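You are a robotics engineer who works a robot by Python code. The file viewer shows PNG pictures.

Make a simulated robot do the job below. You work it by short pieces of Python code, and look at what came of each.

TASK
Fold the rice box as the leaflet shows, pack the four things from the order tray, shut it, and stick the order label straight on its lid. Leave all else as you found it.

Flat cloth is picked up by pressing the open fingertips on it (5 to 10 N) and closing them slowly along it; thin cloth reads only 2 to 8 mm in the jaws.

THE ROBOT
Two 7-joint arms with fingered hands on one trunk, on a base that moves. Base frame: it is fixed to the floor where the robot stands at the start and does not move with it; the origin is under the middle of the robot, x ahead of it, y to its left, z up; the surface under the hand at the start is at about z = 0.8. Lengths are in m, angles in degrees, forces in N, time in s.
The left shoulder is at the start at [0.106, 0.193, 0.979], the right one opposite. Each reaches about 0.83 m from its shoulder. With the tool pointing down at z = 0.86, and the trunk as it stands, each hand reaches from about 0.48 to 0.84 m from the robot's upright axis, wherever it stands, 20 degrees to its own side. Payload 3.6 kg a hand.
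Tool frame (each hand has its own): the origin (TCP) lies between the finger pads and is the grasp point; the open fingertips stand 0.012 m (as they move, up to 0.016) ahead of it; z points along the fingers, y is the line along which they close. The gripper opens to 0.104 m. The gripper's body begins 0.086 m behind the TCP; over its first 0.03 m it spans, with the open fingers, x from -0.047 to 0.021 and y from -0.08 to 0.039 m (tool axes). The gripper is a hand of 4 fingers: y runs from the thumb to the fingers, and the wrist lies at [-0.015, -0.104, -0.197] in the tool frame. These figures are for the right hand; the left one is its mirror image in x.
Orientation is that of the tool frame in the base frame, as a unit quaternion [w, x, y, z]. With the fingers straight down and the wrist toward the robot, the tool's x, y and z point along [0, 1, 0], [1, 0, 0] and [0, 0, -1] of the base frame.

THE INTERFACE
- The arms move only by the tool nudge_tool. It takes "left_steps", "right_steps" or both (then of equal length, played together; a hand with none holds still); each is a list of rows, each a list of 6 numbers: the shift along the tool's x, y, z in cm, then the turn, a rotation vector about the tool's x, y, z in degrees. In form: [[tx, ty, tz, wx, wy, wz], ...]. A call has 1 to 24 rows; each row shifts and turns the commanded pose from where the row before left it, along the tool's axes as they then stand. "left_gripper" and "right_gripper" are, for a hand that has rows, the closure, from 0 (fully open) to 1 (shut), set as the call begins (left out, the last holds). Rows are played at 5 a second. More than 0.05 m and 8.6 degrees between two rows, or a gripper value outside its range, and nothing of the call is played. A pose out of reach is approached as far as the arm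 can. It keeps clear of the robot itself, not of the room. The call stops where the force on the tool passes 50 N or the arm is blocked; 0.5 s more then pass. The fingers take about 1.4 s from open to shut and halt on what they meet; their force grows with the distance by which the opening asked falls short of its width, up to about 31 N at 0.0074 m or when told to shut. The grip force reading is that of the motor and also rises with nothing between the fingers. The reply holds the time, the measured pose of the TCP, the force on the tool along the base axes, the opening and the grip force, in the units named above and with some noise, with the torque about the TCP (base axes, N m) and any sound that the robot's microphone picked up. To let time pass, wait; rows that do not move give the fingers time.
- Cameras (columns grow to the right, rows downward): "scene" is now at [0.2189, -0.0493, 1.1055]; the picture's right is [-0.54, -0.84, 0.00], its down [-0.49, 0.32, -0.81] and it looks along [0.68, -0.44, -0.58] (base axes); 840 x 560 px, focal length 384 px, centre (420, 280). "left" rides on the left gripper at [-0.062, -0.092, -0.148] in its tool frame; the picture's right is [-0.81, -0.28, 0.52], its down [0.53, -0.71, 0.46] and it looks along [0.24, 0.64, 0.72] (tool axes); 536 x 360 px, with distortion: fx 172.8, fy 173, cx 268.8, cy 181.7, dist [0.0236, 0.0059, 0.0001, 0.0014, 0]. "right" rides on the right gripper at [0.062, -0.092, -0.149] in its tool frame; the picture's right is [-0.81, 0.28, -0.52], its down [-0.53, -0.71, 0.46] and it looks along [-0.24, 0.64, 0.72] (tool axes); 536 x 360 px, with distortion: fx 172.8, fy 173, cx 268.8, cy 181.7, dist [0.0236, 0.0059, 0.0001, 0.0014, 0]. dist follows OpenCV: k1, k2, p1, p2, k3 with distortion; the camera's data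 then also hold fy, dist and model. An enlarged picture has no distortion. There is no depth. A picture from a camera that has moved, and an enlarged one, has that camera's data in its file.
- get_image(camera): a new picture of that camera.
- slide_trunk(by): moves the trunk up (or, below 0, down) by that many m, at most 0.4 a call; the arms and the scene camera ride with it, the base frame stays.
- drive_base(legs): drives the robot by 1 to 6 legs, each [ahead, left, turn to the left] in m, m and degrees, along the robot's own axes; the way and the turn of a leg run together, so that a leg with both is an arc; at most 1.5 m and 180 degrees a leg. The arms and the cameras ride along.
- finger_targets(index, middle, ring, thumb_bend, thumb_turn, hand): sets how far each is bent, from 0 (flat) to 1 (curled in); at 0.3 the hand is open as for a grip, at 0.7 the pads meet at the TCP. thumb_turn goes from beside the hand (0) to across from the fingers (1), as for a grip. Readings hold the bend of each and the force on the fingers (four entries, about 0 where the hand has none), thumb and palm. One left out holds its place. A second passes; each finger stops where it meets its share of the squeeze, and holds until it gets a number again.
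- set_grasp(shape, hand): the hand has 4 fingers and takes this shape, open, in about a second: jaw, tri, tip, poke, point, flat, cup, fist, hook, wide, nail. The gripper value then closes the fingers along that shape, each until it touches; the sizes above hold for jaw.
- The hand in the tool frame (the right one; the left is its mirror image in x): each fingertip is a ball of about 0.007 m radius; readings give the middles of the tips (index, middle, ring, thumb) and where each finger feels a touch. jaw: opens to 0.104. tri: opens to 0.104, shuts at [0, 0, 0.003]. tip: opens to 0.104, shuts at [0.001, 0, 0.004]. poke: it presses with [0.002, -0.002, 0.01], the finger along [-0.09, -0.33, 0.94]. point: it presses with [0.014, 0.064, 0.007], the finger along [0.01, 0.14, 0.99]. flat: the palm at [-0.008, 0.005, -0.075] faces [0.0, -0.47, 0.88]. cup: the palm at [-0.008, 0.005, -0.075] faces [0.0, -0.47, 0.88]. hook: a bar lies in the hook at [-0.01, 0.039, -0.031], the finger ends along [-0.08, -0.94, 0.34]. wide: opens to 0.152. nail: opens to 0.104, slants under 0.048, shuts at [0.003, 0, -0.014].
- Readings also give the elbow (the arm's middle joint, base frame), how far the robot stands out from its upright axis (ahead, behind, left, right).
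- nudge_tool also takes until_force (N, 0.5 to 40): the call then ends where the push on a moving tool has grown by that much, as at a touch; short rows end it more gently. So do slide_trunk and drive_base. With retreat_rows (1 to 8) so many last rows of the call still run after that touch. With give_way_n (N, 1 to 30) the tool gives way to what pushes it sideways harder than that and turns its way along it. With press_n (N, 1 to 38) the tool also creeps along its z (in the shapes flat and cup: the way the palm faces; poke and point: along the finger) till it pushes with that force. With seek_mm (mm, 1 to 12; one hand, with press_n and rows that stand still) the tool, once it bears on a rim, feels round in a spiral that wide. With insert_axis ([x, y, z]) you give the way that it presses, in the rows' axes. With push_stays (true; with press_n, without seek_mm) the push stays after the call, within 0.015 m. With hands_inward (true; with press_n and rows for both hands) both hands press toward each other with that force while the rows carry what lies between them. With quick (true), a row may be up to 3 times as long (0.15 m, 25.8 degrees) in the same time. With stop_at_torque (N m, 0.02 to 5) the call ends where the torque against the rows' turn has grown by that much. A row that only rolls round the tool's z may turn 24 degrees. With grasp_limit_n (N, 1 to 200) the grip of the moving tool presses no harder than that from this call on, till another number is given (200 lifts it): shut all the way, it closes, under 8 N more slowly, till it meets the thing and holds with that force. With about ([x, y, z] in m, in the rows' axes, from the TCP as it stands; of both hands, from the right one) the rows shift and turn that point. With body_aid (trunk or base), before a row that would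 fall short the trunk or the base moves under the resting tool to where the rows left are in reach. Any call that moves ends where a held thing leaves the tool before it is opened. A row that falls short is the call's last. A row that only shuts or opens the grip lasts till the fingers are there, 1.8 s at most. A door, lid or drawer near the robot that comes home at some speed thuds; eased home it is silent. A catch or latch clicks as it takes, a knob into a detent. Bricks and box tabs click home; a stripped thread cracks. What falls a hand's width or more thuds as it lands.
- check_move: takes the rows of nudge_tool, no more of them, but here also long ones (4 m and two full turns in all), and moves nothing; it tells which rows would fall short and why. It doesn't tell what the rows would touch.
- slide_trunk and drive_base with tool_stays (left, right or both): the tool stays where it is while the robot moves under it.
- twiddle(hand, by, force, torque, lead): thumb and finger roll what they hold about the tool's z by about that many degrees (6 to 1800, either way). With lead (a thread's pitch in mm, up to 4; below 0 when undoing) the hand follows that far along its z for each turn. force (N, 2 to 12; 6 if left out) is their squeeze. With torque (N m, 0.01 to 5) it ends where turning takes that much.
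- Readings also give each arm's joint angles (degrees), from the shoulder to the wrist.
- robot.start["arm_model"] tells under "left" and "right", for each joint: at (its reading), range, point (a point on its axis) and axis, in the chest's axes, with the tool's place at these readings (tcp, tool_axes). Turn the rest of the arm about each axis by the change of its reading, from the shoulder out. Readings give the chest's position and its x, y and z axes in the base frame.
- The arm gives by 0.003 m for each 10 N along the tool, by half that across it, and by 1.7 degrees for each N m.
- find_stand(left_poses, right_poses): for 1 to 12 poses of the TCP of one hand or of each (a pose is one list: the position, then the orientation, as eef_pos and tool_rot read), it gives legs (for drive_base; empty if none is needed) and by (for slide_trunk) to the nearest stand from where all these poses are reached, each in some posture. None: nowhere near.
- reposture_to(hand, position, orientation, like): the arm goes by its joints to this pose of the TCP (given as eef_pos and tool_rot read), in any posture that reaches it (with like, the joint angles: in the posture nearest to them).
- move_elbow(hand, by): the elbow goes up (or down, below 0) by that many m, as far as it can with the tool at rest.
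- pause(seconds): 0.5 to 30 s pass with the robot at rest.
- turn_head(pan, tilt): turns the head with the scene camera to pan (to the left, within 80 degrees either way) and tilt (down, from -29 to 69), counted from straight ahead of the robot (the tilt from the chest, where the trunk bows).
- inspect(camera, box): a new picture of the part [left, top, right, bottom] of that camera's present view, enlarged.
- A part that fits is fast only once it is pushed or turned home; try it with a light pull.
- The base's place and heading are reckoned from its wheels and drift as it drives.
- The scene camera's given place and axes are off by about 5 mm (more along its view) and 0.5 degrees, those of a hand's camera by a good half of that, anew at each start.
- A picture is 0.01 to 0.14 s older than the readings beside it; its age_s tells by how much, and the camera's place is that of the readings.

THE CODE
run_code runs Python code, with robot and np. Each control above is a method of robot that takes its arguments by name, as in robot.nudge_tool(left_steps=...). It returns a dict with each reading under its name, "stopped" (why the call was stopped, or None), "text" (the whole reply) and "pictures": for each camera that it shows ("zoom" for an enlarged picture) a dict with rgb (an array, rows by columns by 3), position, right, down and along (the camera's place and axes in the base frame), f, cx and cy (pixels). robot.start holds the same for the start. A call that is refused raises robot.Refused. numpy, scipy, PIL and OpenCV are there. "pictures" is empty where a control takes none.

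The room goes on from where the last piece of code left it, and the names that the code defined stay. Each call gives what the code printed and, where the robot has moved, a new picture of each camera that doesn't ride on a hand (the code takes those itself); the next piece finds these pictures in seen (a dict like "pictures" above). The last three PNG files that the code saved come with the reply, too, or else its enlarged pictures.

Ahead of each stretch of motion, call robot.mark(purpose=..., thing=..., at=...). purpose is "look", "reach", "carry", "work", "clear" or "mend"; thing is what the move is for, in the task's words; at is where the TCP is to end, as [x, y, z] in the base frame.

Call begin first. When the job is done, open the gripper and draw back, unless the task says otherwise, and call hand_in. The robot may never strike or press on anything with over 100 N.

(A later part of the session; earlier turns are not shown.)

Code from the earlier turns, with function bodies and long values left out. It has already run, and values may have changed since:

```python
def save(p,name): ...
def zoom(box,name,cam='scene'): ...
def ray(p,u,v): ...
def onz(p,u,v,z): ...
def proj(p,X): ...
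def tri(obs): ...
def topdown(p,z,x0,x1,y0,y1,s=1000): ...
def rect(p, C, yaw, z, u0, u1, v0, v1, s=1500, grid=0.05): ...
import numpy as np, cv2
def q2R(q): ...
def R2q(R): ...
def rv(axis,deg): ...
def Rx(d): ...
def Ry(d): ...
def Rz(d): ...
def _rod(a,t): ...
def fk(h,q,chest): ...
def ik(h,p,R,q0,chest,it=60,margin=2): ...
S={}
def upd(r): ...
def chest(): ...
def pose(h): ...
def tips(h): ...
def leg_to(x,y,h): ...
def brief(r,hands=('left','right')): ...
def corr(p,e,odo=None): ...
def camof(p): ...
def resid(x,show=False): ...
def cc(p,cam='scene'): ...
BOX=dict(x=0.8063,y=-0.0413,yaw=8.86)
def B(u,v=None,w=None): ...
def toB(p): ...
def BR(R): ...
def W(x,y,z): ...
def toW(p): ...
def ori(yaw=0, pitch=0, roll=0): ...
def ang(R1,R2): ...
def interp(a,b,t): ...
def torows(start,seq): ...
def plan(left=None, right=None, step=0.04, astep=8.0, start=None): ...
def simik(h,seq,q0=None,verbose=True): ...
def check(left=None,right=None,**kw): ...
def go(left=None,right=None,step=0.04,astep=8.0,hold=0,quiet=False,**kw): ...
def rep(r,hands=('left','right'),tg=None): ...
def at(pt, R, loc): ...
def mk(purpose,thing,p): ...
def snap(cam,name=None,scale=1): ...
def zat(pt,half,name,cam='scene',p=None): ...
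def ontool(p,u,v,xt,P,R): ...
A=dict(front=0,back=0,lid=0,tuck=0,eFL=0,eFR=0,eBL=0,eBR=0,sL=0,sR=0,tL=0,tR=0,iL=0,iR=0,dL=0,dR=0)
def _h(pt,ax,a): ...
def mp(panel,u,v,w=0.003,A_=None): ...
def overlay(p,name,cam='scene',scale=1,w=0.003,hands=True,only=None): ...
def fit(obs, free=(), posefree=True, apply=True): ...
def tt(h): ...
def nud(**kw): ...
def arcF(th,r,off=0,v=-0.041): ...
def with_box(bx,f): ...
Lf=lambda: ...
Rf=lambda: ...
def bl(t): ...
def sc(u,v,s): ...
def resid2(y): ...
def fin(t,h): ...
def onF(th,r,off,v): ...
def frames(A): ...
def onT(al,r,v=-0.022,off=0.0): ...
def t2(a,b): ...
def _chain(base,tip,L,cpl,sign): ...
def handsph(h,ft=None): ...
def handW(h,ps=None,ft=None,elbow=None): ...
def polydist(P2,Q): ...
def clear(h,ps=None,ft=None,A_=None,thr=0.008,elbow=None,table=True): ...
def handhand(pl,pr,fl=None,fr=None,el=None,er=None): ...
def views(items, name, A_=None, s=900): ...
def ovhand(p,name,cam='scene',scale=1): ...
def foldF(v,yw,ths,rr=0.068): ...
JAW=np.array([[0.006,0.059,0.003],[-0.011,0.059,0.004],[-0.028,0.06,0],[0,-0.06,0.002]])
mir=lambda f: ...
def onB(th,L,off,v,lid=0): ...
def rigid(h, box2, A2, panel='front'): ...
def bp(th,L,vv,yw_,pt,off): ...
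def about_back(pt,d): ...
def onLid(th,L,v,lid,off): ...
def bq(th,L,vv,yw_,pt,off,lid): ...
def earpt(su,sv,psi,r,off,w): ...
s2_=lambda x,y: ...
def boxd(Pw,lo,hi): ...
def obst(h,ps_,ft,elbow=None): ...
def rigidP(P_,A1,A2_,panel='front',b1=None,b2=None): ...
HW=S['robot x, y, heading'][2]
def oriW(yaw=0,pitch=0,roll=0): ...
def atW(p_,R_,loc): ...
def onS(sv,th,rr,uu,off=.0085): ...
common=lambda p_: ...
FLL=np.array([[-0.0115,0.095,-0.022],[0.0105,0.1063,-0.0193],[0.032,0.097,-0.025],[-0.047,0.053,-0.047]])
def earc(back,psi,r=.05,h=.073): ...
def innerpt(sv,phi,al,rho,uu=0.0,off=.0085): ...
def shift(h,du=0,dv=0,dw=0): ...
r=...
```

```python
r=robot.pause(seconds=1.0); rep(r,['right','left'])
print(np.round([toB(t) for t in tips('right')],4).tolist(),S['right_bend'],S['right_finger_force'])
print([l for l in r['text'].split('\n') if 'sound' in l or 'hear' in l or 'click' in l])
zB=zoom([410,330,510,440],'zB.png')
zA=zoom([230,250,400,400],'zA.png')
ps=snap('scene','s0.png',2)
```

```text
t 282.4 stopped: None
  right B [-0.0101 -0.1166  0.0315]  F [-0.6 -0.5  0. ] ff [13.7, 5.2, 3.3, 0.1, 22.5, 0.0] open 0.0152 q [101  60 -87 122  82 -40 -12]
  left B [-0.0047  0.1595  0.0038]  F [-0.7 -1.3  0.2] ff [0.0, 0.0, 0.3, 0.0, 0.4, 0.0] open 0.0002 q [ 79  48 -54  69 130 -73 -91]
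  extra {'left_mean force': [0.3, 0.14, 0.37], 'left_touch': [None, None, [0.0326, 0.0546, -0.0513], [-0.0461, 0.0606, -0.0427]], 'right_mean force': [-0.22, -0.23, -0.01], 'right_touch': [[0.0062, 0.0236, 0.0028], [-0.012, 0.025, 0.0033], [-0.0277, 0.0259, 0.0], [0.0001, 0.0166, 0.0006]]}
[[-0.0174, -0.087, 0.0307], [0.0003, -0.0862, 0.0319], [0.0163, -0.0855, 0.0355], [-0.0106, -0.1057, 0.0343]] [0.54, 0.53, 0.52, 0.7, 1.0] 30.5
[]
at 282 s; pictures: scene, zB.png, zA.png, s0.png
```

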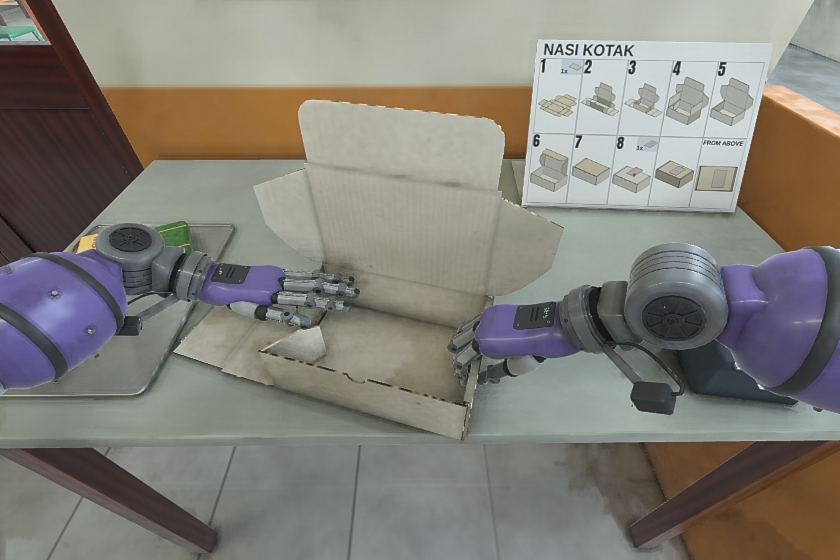

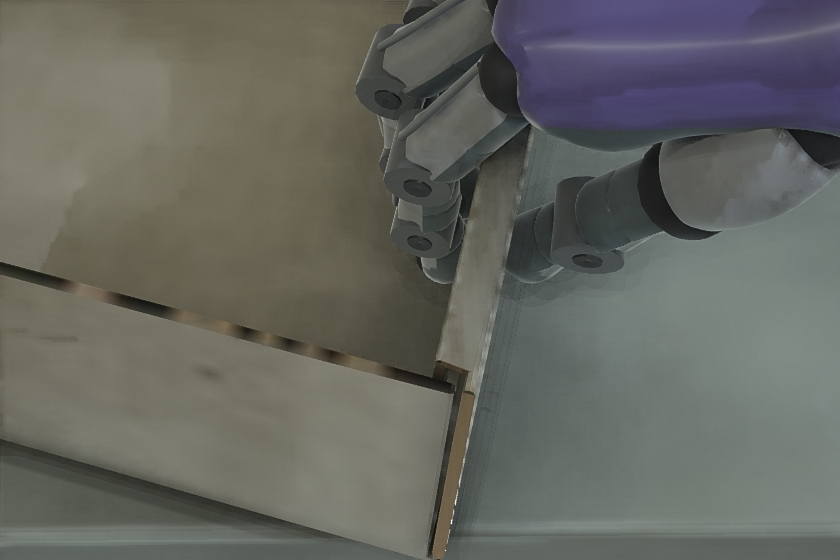

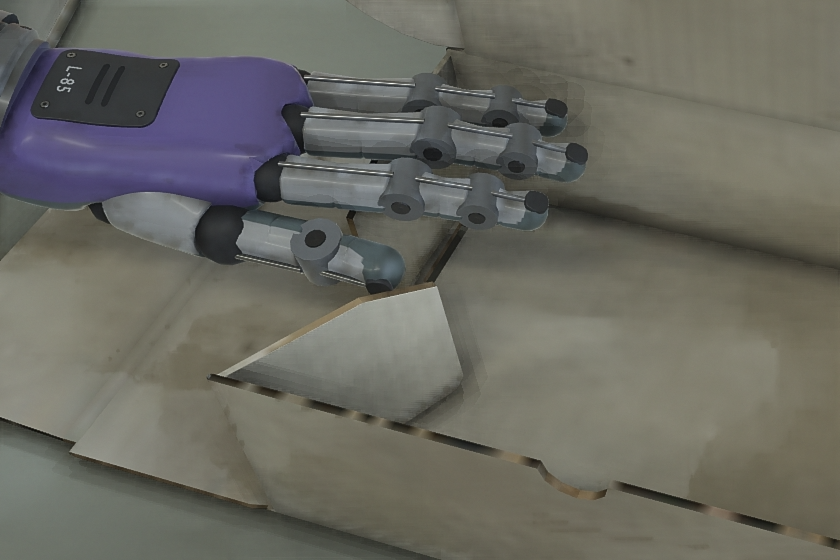

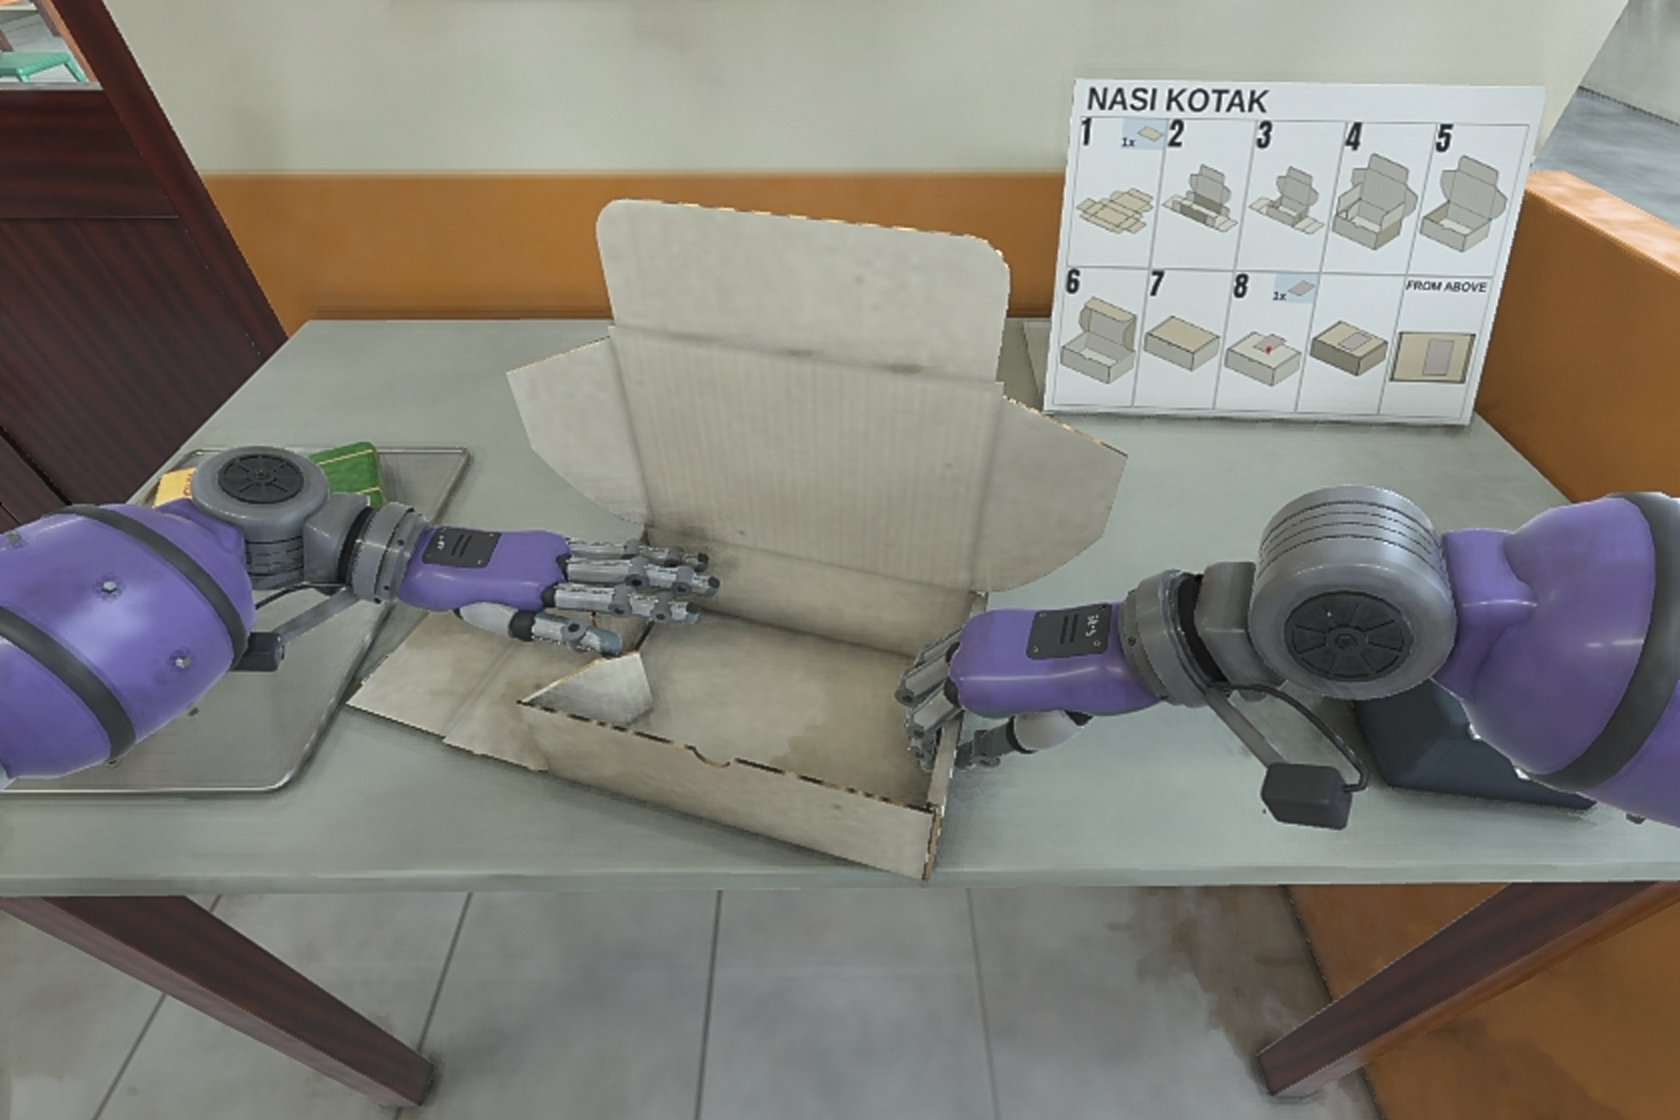

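```python
A.update(sR=90,tR=90,iR=90,eBR=90,eFR=90)
obs=[(zA,'scene',('sL',-0.0805,0.2015),(70,452)),(zA,'scene',('front',-0.157,0.12,0.0015),(209,376)),(zA,'scene',('back',0.157,0.12,0.0015),(449,49)),(zA,'scene',('eFL',-0.139,0.195,0.0015),(435,286)),
(zB,'scene',('front',-0.157,-0.12,0.0015),(454,388)),(zB,'scene',('sR',-0.0805,-0.2015,0.0015),(469,393)),(ps,'scene',('sR',-0.0805,-0.123,0.0015),s2_(928,879)),(ps,'scene',('iL',-0.0732,0.2843),s2_(347,705)),
(ps,'scene',('lid',0.311,0.113),s2_(608,326)),(ps,'scene',('lid',0.311,-0.113),s2_(1003,383)),(ps,'scene',('dL',0.281,0.1813),s2_(506,373)),(ps,'scene',('back',0.157,-0.12,0.0015),s2_(980,593))]
fit(obs,free=('back','front','eFL','lid','dL'))
print(toW(B(0,0,0)),BOX['yaw']-HW,toW(pose('right')[0]),np.round([toB(t) for t in tips('right')],4))
c_=W(0.472,0.0,0.8); box3=dict(x=c_[0],y=c_[1],yaw=HW+14)
Bs=dict(BOX)
def boxi(f,a=Bs,b=box3): return {k:a[k]+f*(b[k]-a[k]) for k in a}
Rg=[rigid('right',boxi(f),A) for f in (0.0,0.0,0.5,1.0)]
L1_=shift('left',-0.012,0.006,0.035); 
BOX.update(box3); Lwait=at(np.array([0.02,0.19,0.17]),ori(-60,20),FLL[1])
print(toW(B(-0.0732,0.2843,0)),toW(B(-0.06,0.26,0)),toW(B(-0.08,0.123,0)),toW(Lwait[0]))
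BOX.update(Bs)
from scipy.spatial.transform import Rotation as _R
def mixp(a,b,f):
    return (a[0]+f*(b[0]-a[0]), a[1]@_R.from_rotvec(f*_R.from_matrix(a[1].T@b[1]).as_rotvec()).as_matrix())
Lg=[L1_,mixp(L1_,Lwait,.5),mixp(L1_,Lwait,.8),Lwait]
for f,P_ in zip((0,0,.5,1),Lg):
    BOX.update(boxi(f)); print(f,clear('left',P_,FLL,A,thr=.025),toW(B(0.0732,0.2843,0)),toW(B(-0.0732,0.2843,0)))
BOX.update(Bs)
check(left=Lg,right=Rg,astep=5)
```

```text
fit [  0.6756   0.0505 -40.7854] {'back': np.float64(89.8), 'front': np.float64(89.5), 'eFL': np.float64(121.6), 'lid': np.float64(-1.1), 'dL': np.float64(16.2)} res mm [1.3 2.2 1.6 0.2 0.7 0.8 1.1 0.2 0.5 1.1 0.7 0.2]
[0.4825 0.0474 0.8   ] -15.58543040731281 [ 0.4301 -0.0843  0.8315] [[-0.02   -0.1108  0.0307]
 [-0.0023 -0.1114  0.0319]
 [ 0.0137 -0.1119  0.0355]
 [-0.0147 -0.13    0.0343]]
[0.3322 0.2581 0.8   ] [0.3509 0.2378 0.8   ] [0.3646 0.1    0.8   ] [0.3731 0.249  0.9155]
0 ringtip-lid:21 thumbtip-eFL:22 [0.6293 0.3016 0.8   ] [0.4883 0.3409 0.8   ]
0  [0.6293 0.3016 0.8   ] [0.4883 0.3409 0.8   ]
0.5  [0.5544 0.307  0.8   ] [0.408 0.309 0.8  ]
1  [0.4742 0.2936 0.8   ] [0.3322 0.2581 0.8   ]
left rows 12 worst [0. 0. 8.] q [ 66 112 -60 138 151 -12 -72] elbowW [0.0426 0.4915 1.2059]
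right rows 12 worst [0. 0. 7.] q [102  51 -82  89 120 -66 -73] elbowW [ 0.2881 -0.4168  1.0542]
every row is in reach
left fingertips at the last pose, as now bent (base frame): [[0.679, 0.199, 0.972], [0.704, 0.196, 0.971], [0.722, 0.211, 0.973], [0.639, 0.232, 0.981]]
right fingertips at the last pose, as now bent (base frame): [[0.605, -0.094, 0.832], [0.623, -0.098, 0.833], [0.638, -0.101, 0.836], [0.607, -0.114, 0.835]]
at 282 s; pictures: scene
```

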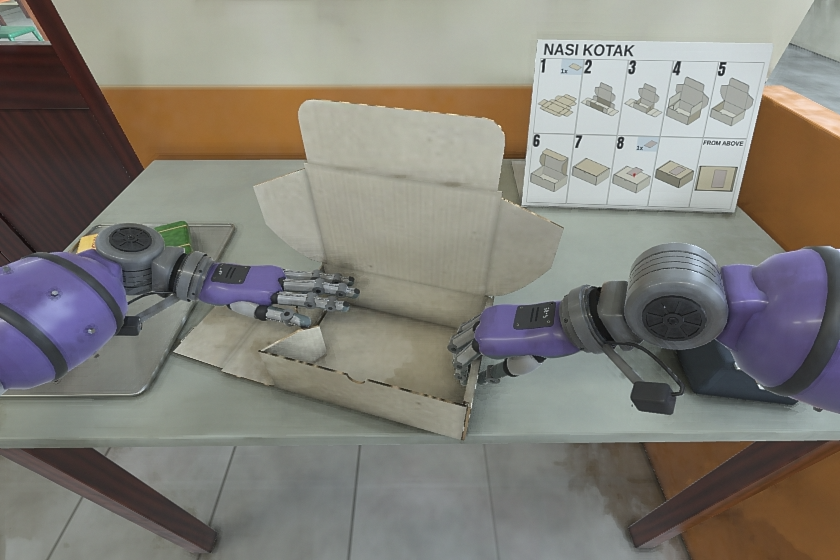

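```python
BOX.update(box3); Lwait=at(np.array([0.025,0.172,0.165]),ori(-72,8),FLL[2]); print(clear('left',Lwait,FLL,A,thr=.03)); BOX.update(Bs)
Lg=[L1_,mixp(L1_,Lwait,.4),mixp(L1_,Lwait,.75),Lwait]
Rg=[rigid('right',boxi(f),A) for f in (0.0,0.1,0.5,1.0)]
for f,P_ in zip((0,.1,.5,1),Lg):
    BOX.update(boxi(f)); print(f,clear('left',P_,FLL,A,thr=.025))
BOX.update(Bs)
check(left=Lg,right=Rg,astep=5)
mk('carry','rice box, left flap over the table edge',Rg[-1])
r=go(left=Lg,right=Rg,astep=4,step=0.03)
BOX.update(box3); A['eFL']=95
ps=snap('scene','s0.png',2); overlay(ps,'o0.png','scene',2)
```

```text
ringtip-dL:29
0 ringtip-lid:21 thumbtip-eFL:22
0.1 
0.5 
1 
left rows 10 worst [0. 0. 6.] q [ 77  98 -52 134 112 -40 -32] elbowW [0.0785 0.504  1.1513]
right rows 10 worst [0. 0. 4.] q [102  50 -81  89 119 -67 -73] elbowW [ 0.2878 -0.4167  1.0529]
every row is in reach
left fingertips at the last pose, as now bent (base frame): [[0.661, 0.172, 0.965], [0.685, 0.164, 0.962], [0.706, 0.176, 0.965], [0.629, 0.211, 0.983]]
right fingertips at the last pose, as now bent (base frame): [[0.605, -0.094, 0.832], [0.623, -0.098, 0.833], [0.638, -0.101, 0.836], [0.607, -0.113, 0.835]]
t 285.8 stopped: None
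  left B [-0.1506  0.1527  0.1276] err 0.0010 0.3 F [0.9 0.1 0.7] ff [0.0, 0.1, 0.1, 0.0, 0.0, 0.1] open 0.0002 q [ 76  98 -51 133 113 -41 -33]
  right B [ 0.0609 -0.1796  0.0323] err 0.0022 0.3 F [ 0.2  0.8 -0.1] ff [14.6, 4.6, 2.3, 0.1, 21.3, 0.0] open 0.0152 q [102  50 -81  89 119 -67 -73]
  extra {'right_touch': [[0.0057, 0.0247, 0.0024], [-0.0105, 0.0236, 0.002], [-0.0281, 0.0225, -0.0014], [0.0008, 0.0144, -0.0008]], "left joints allow a turn about the tool's z of": [180.0, -20.0], "right joints allow a turn about the tool's z of": [210.0, -120.0]}
at 286 s; pictures: scene, s0.png, o0.png
```

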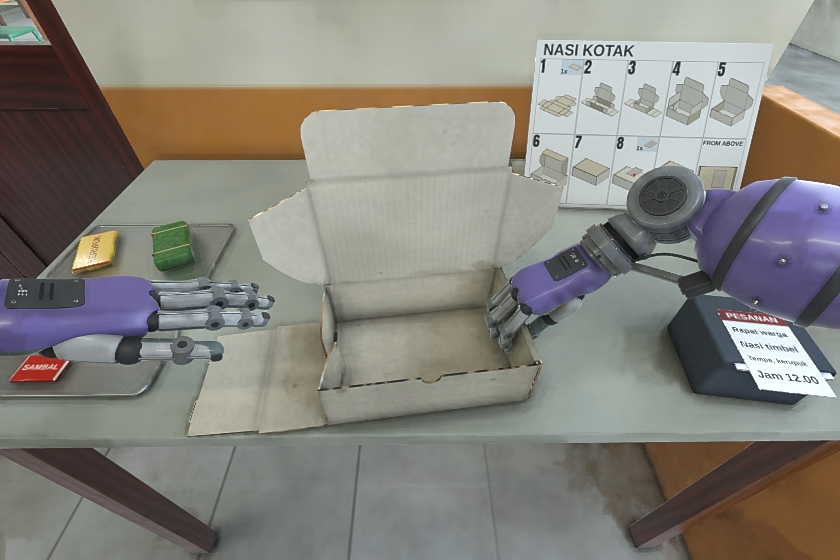

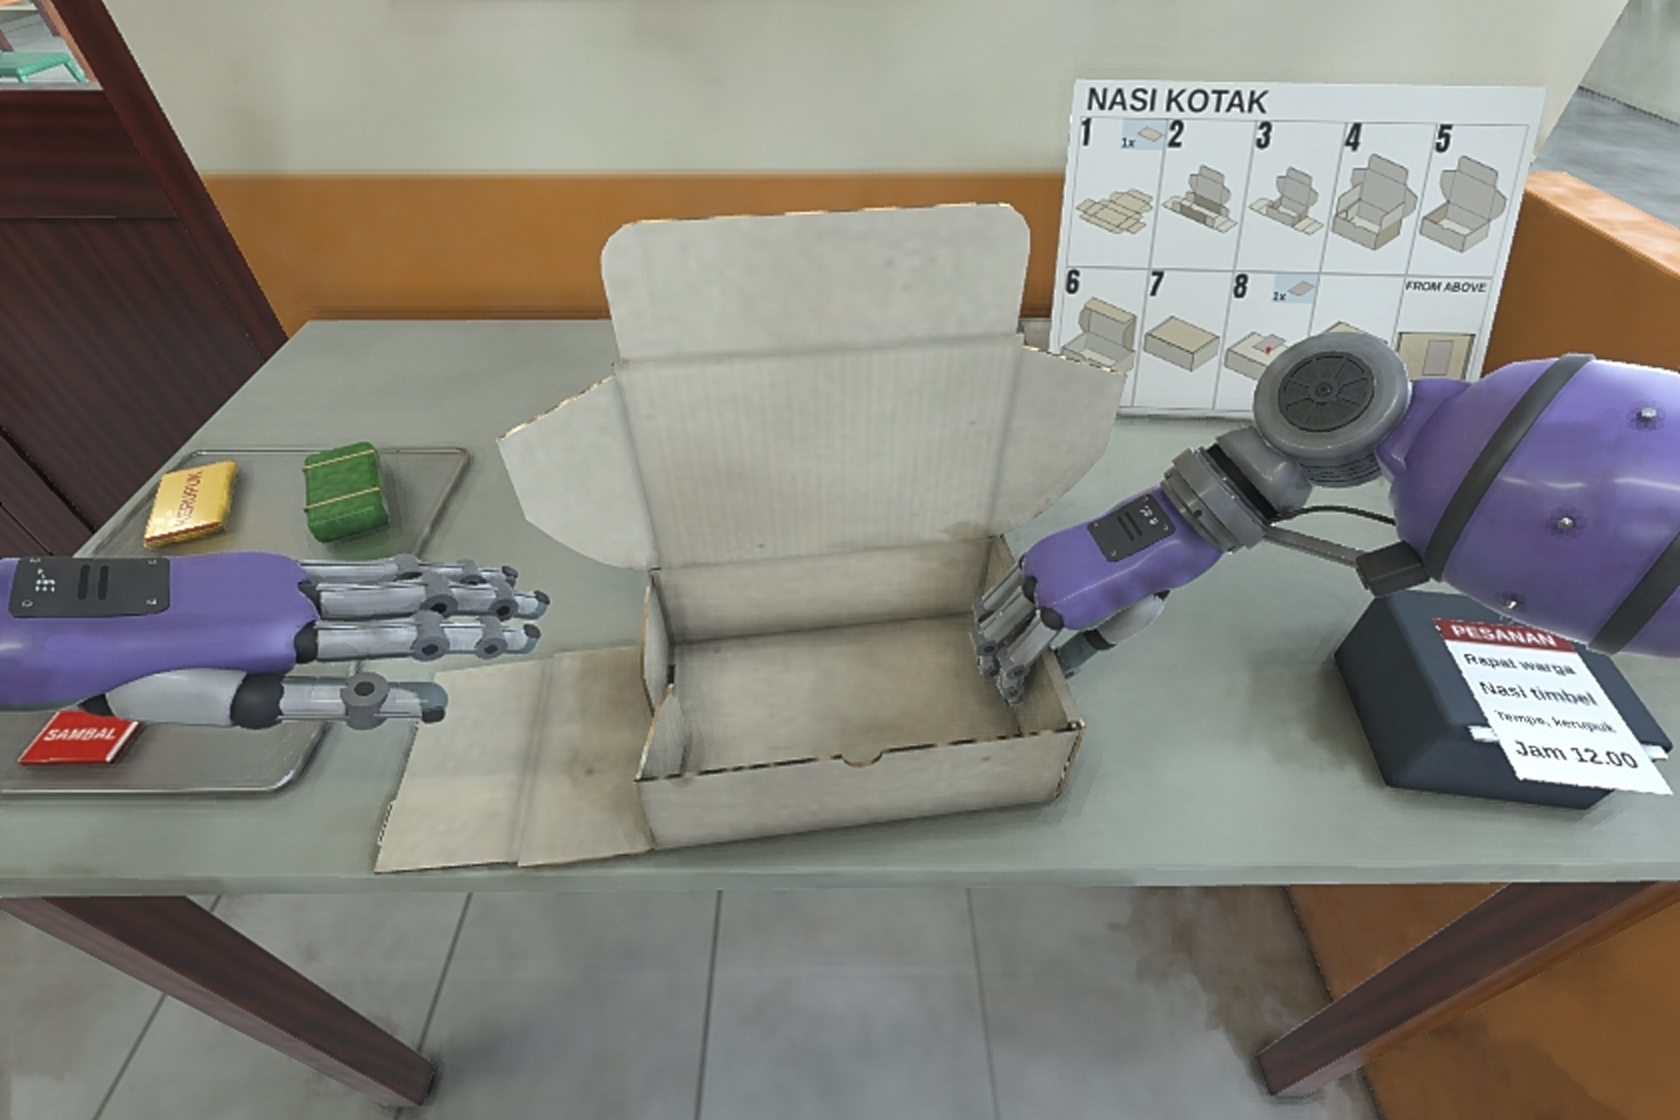

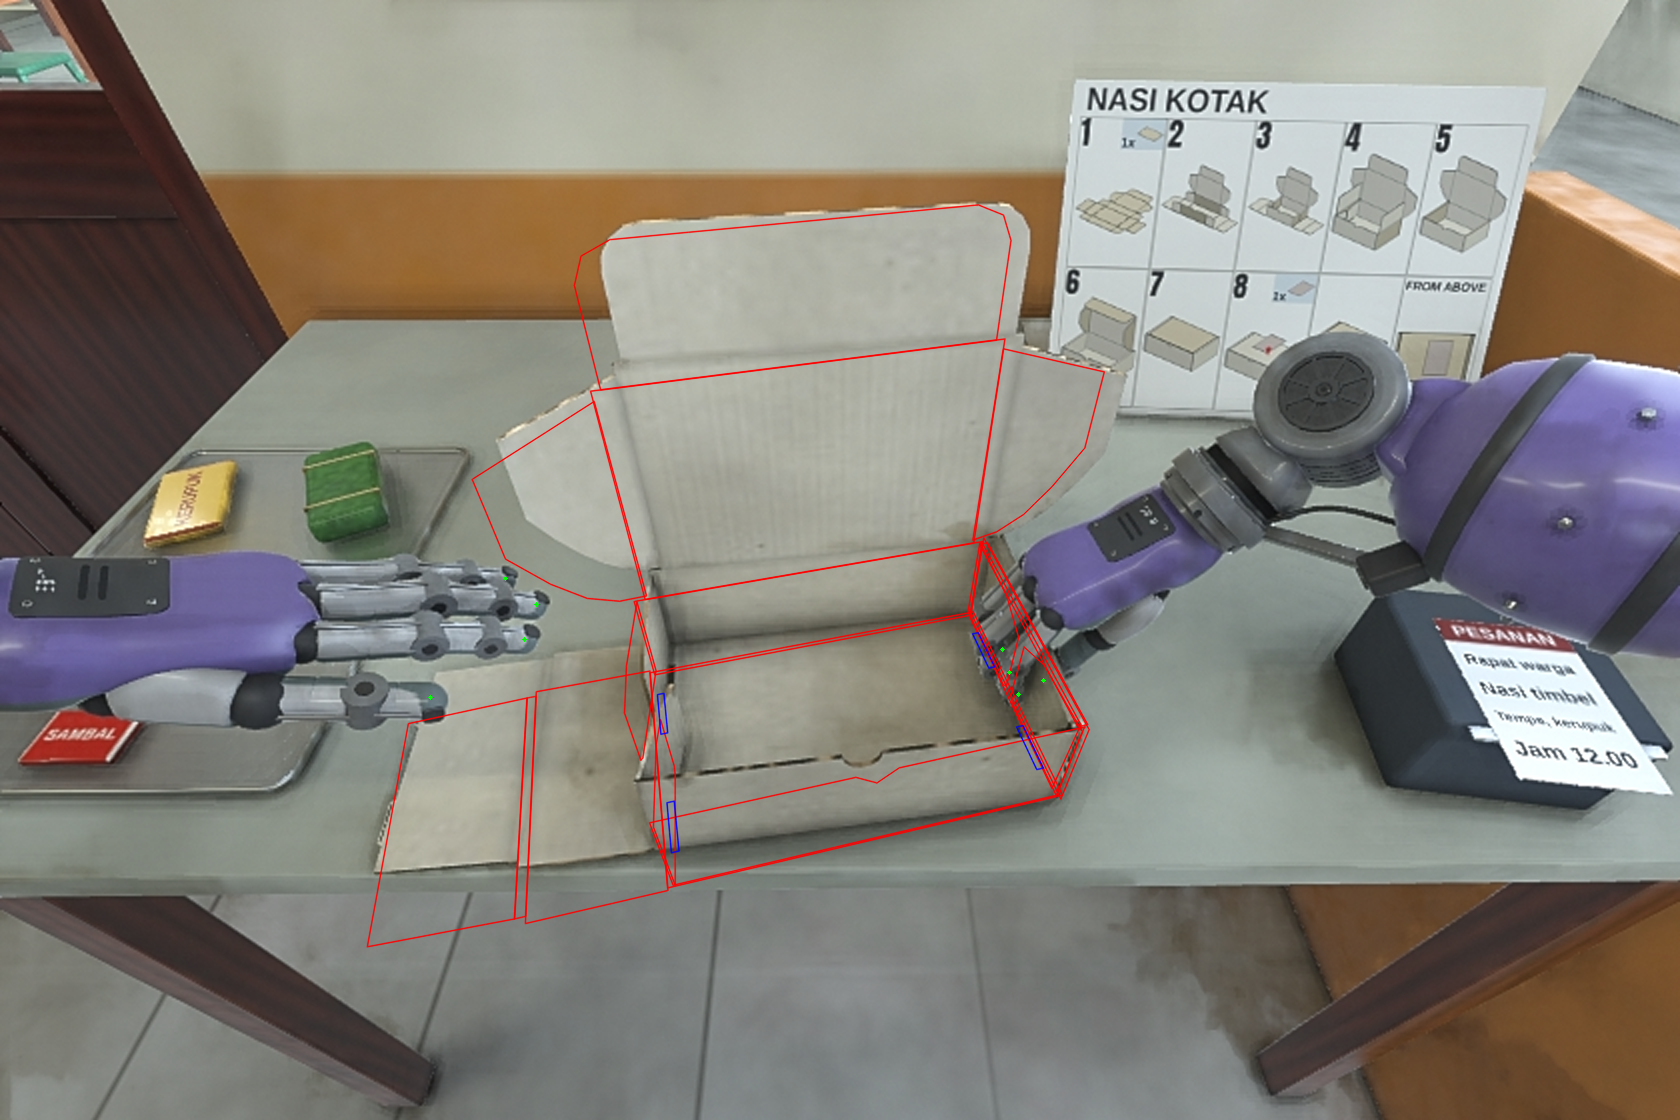

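```python
p0,R0=pose('right'); pin=np.mean([tips('right')[1],tips('right')[3]],0)
Rg=(pin+Rz(8)@(p0-pin),Rz(8)@R0)
r=go(right=[Rg],astep=2,hold=1)
ps=snap('scene','s0.png',2); overlay(ps,'o0.png','scene',2)
```

```text
t 286.8 stopped: None
  right B [-0.0123 -0.1423  0.0305] err 0.0023 0.6 F [-0.1  0.3  0.2] ff [14.2, 5.0, 2.7, 0.0, 21.7, 0.1] open 0.0152 q [102  47 -80  84 120 -74 -81]
  extra {'right_touch': [[0.0061, 0.0239, 0.0037], [-0.0108, 0.0242, 0.002], [-0.0263, 0.0231, -0.0003], [0.0001, 0.0153, 0.0004]], "right joints allow a turn about the tool's z of": [210.0, -110.0]}
at 287 s; pictures: scene, s0.png, o0.png
```

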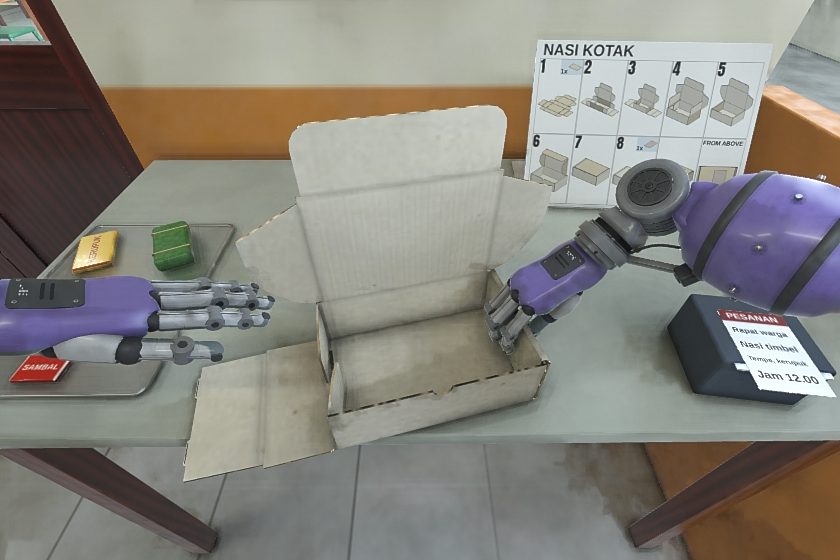

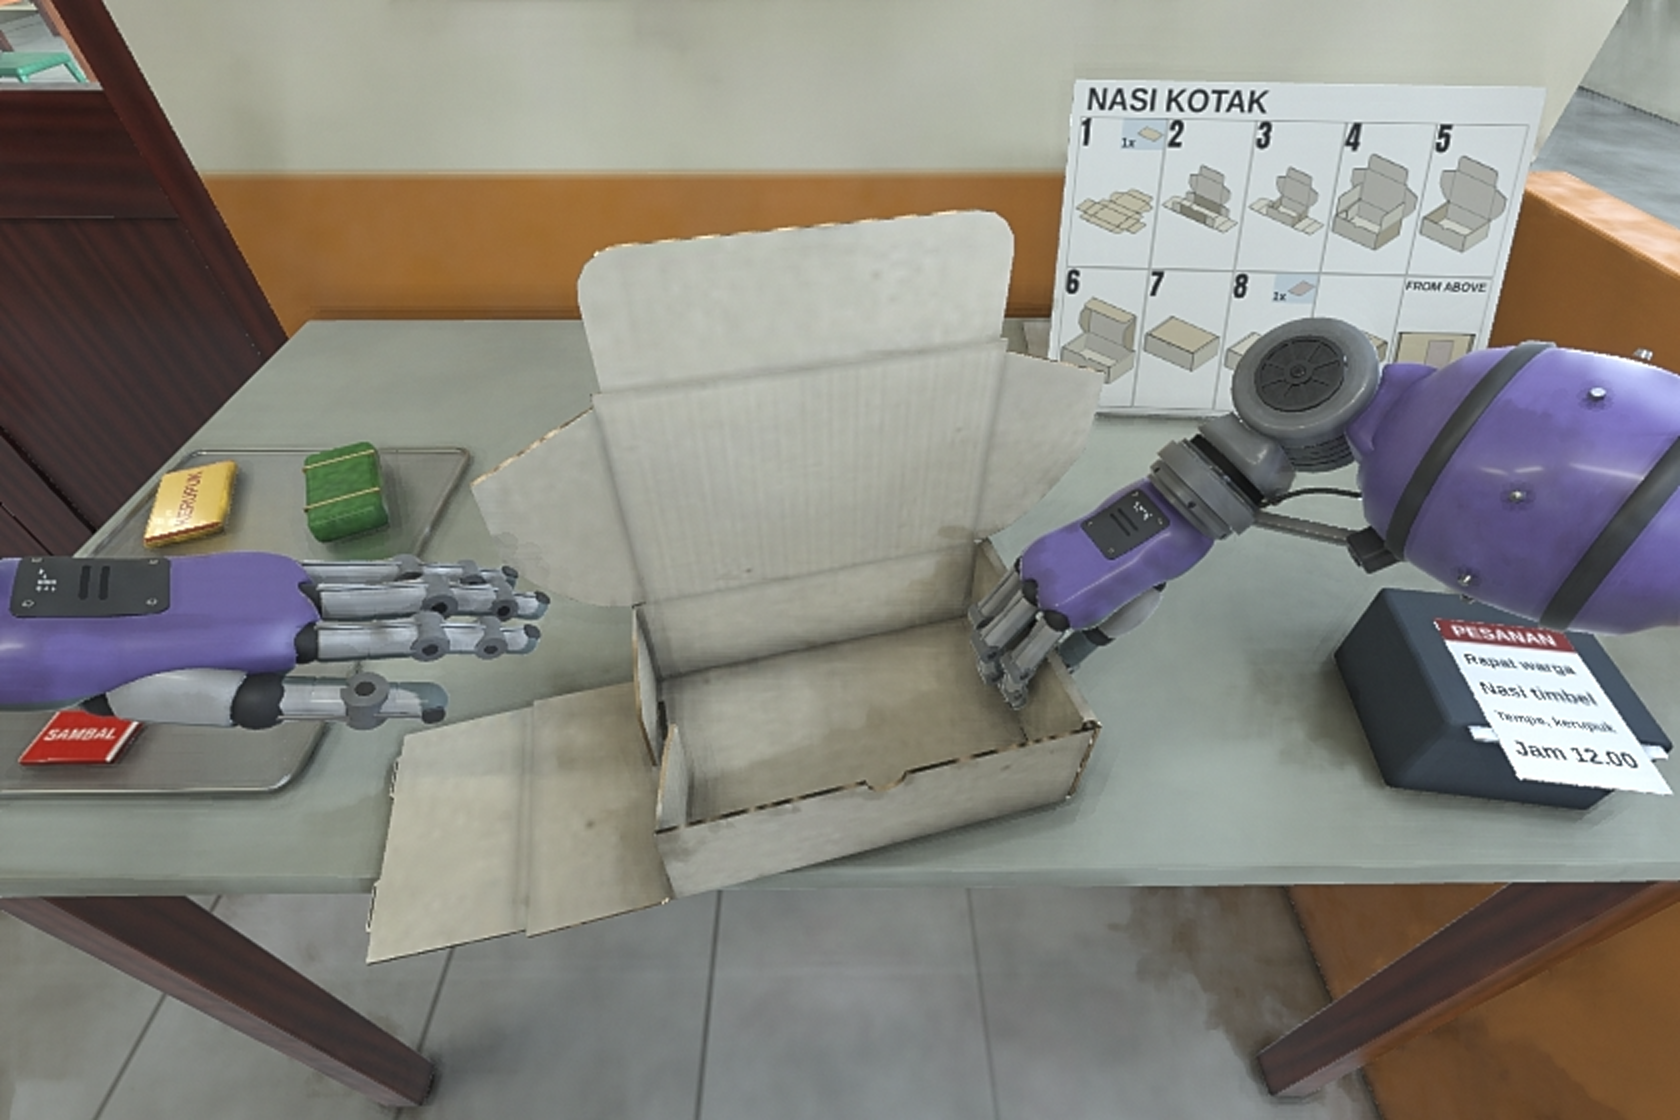

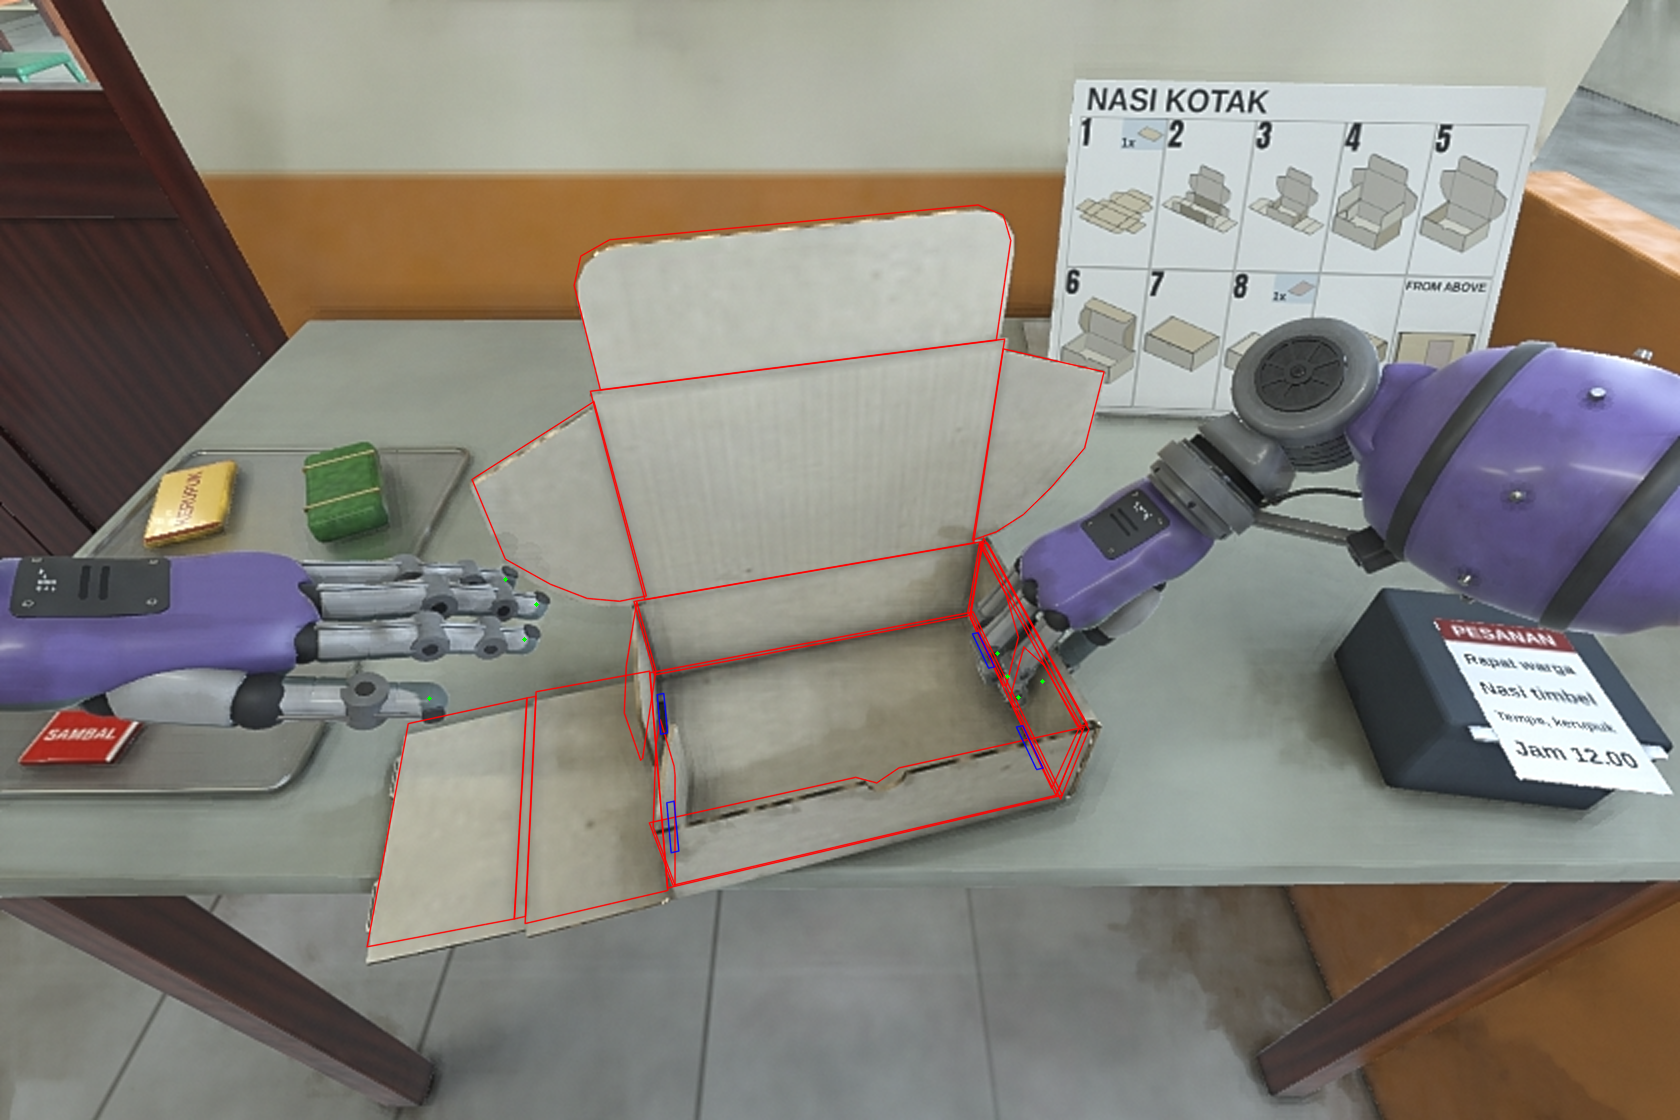

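```python
A.update(eBL=80,eFL=96)
obs=[(ps,'scene',('iL',-0.0732,0.2843),s2_(367,961)),(ps,'scene',('iL',0.0732,0.2843),s2_(405,734)),(ps,'scene',('sL',-0.0805,0.2015),s2_(526,936)),(ps,'scene',('sL',0.0805,0.2015),s2_(534,701)),(ps,'scene',('front',-0.157,0.12,0.0015),s2_(655,832)),(ps,'scene',('sR',-0.0805,-0.2015,0.0015),s2_(1100,726)),(ps,'scene',('sR',-0.0805,-0.123,0.0015),s2_(1070,796)),(ps,'scene',('back',0.157,0.12,0.0015),s2_(633,607))]
fit(obs)
Rp=at(np.array([-0.012,-0.112,0.019]),ori(92,0),np.zeros(3))
print(clear('right',Rp,JAW,A,thr=.012))
p0,R0=pose('right')
mk('reach','base of the rice box, to hold it down',Rp)
r=go(right=[(p0,R0),(p0+[0,0,.0005],R0),(p0+[0,0,.001],R0),Rp],step=0.012,astep=3,right_gripper=0.0)
print(np.round([toB(t) for t in tips('right')],4))
zB=zoom([450,250,580,420],'zB.png')
pl_=robot.inspect(camera='left',box=[150,60,380,230])['pictures']['zoom']; save(pl_,'l0.png')
```

```text
fit [ 0.6428  0.0115 -9.9919] {} res mm [1.6 0.4 2.3 0.9 1.1 2.8 2.5 0.8]
middletip-base:5 indextip-base:6 thenar-sR:8 thenar-tR:8 middletip-table:8 ringtip-base:9 indextip-table:9 thumbtip-table:10 palm-tR:10 palm-iR:10
t 293.3 stopped: None
  right B [-0.0112 -0.1123  0.0194] err 0.0009 0.2 F [ 0.4 -0.5  0.1] ff [0.0, 0.0, 0.0, 0.0, 0.1, 0.1] open 0.0977 q [103  44 -83  90 112 -69 -70]
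  extra {"right joints allow a turn about the tool's z of": [200.0, -130.0], 'heard': 'click, click'}
[[-0.0193 -0.0545  0.0162]
 [-0.0025 -0.053   0.0157]
 [ 0.0149 -0.0514  0.0189]
 [-0.0089 -0.1715  0.0175]]
at 294 s; pictures: scene, zB.png, l0.png
```

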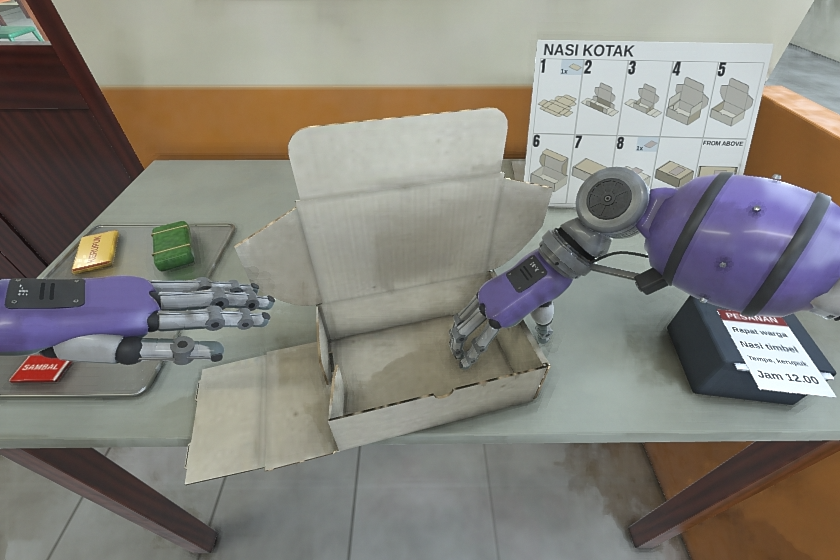

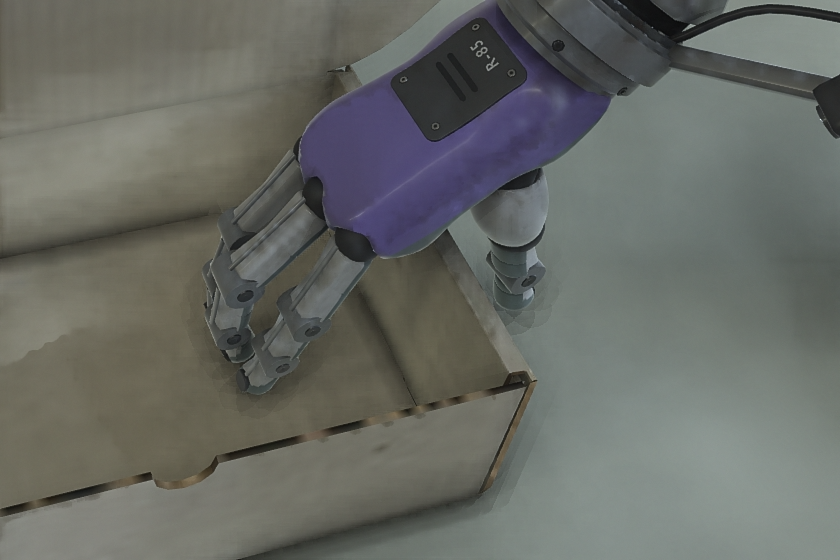

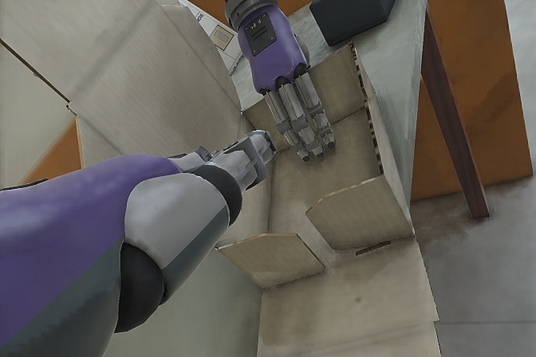

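```python
mk('work','hold the rice box down',Rp)
r=nud(right_steps=[[0]*6]*4,press_n=15,push_stays=True)
ps=snap('scene','s0.png',2)
zA=zoom([230,230,400,460],'zA.png')
pl_=robot.inspect(camera='left',box=[150,60,380,260])['pictures']['zoom']; save(pl_,'l0.png')
```

```text
t 295.4 stopped: None
  right B [-0.01   -0.1114  0.0126]  F [-0.4 -4.3 13.5] ff [0.1, 13.4, 0.0, 0.0, 0.1, 0.0] open 0.0972 q [102  44 -82  88 113 -68 -73]
  extra {'left_mean force': [-0.09, -0.02, 0.03], 'right_mean force': [-0.62, -1.88, 9.07], 'right_still pressing with': 15, 'right_touch': [None, [-0.009, 0.0621, 0.0112], None, None], "right joints allow a turn about the tool's z of": [200.0, -120.0]}
at 297 s; pictures: scene, s0.png, zA.png, l0.png
```

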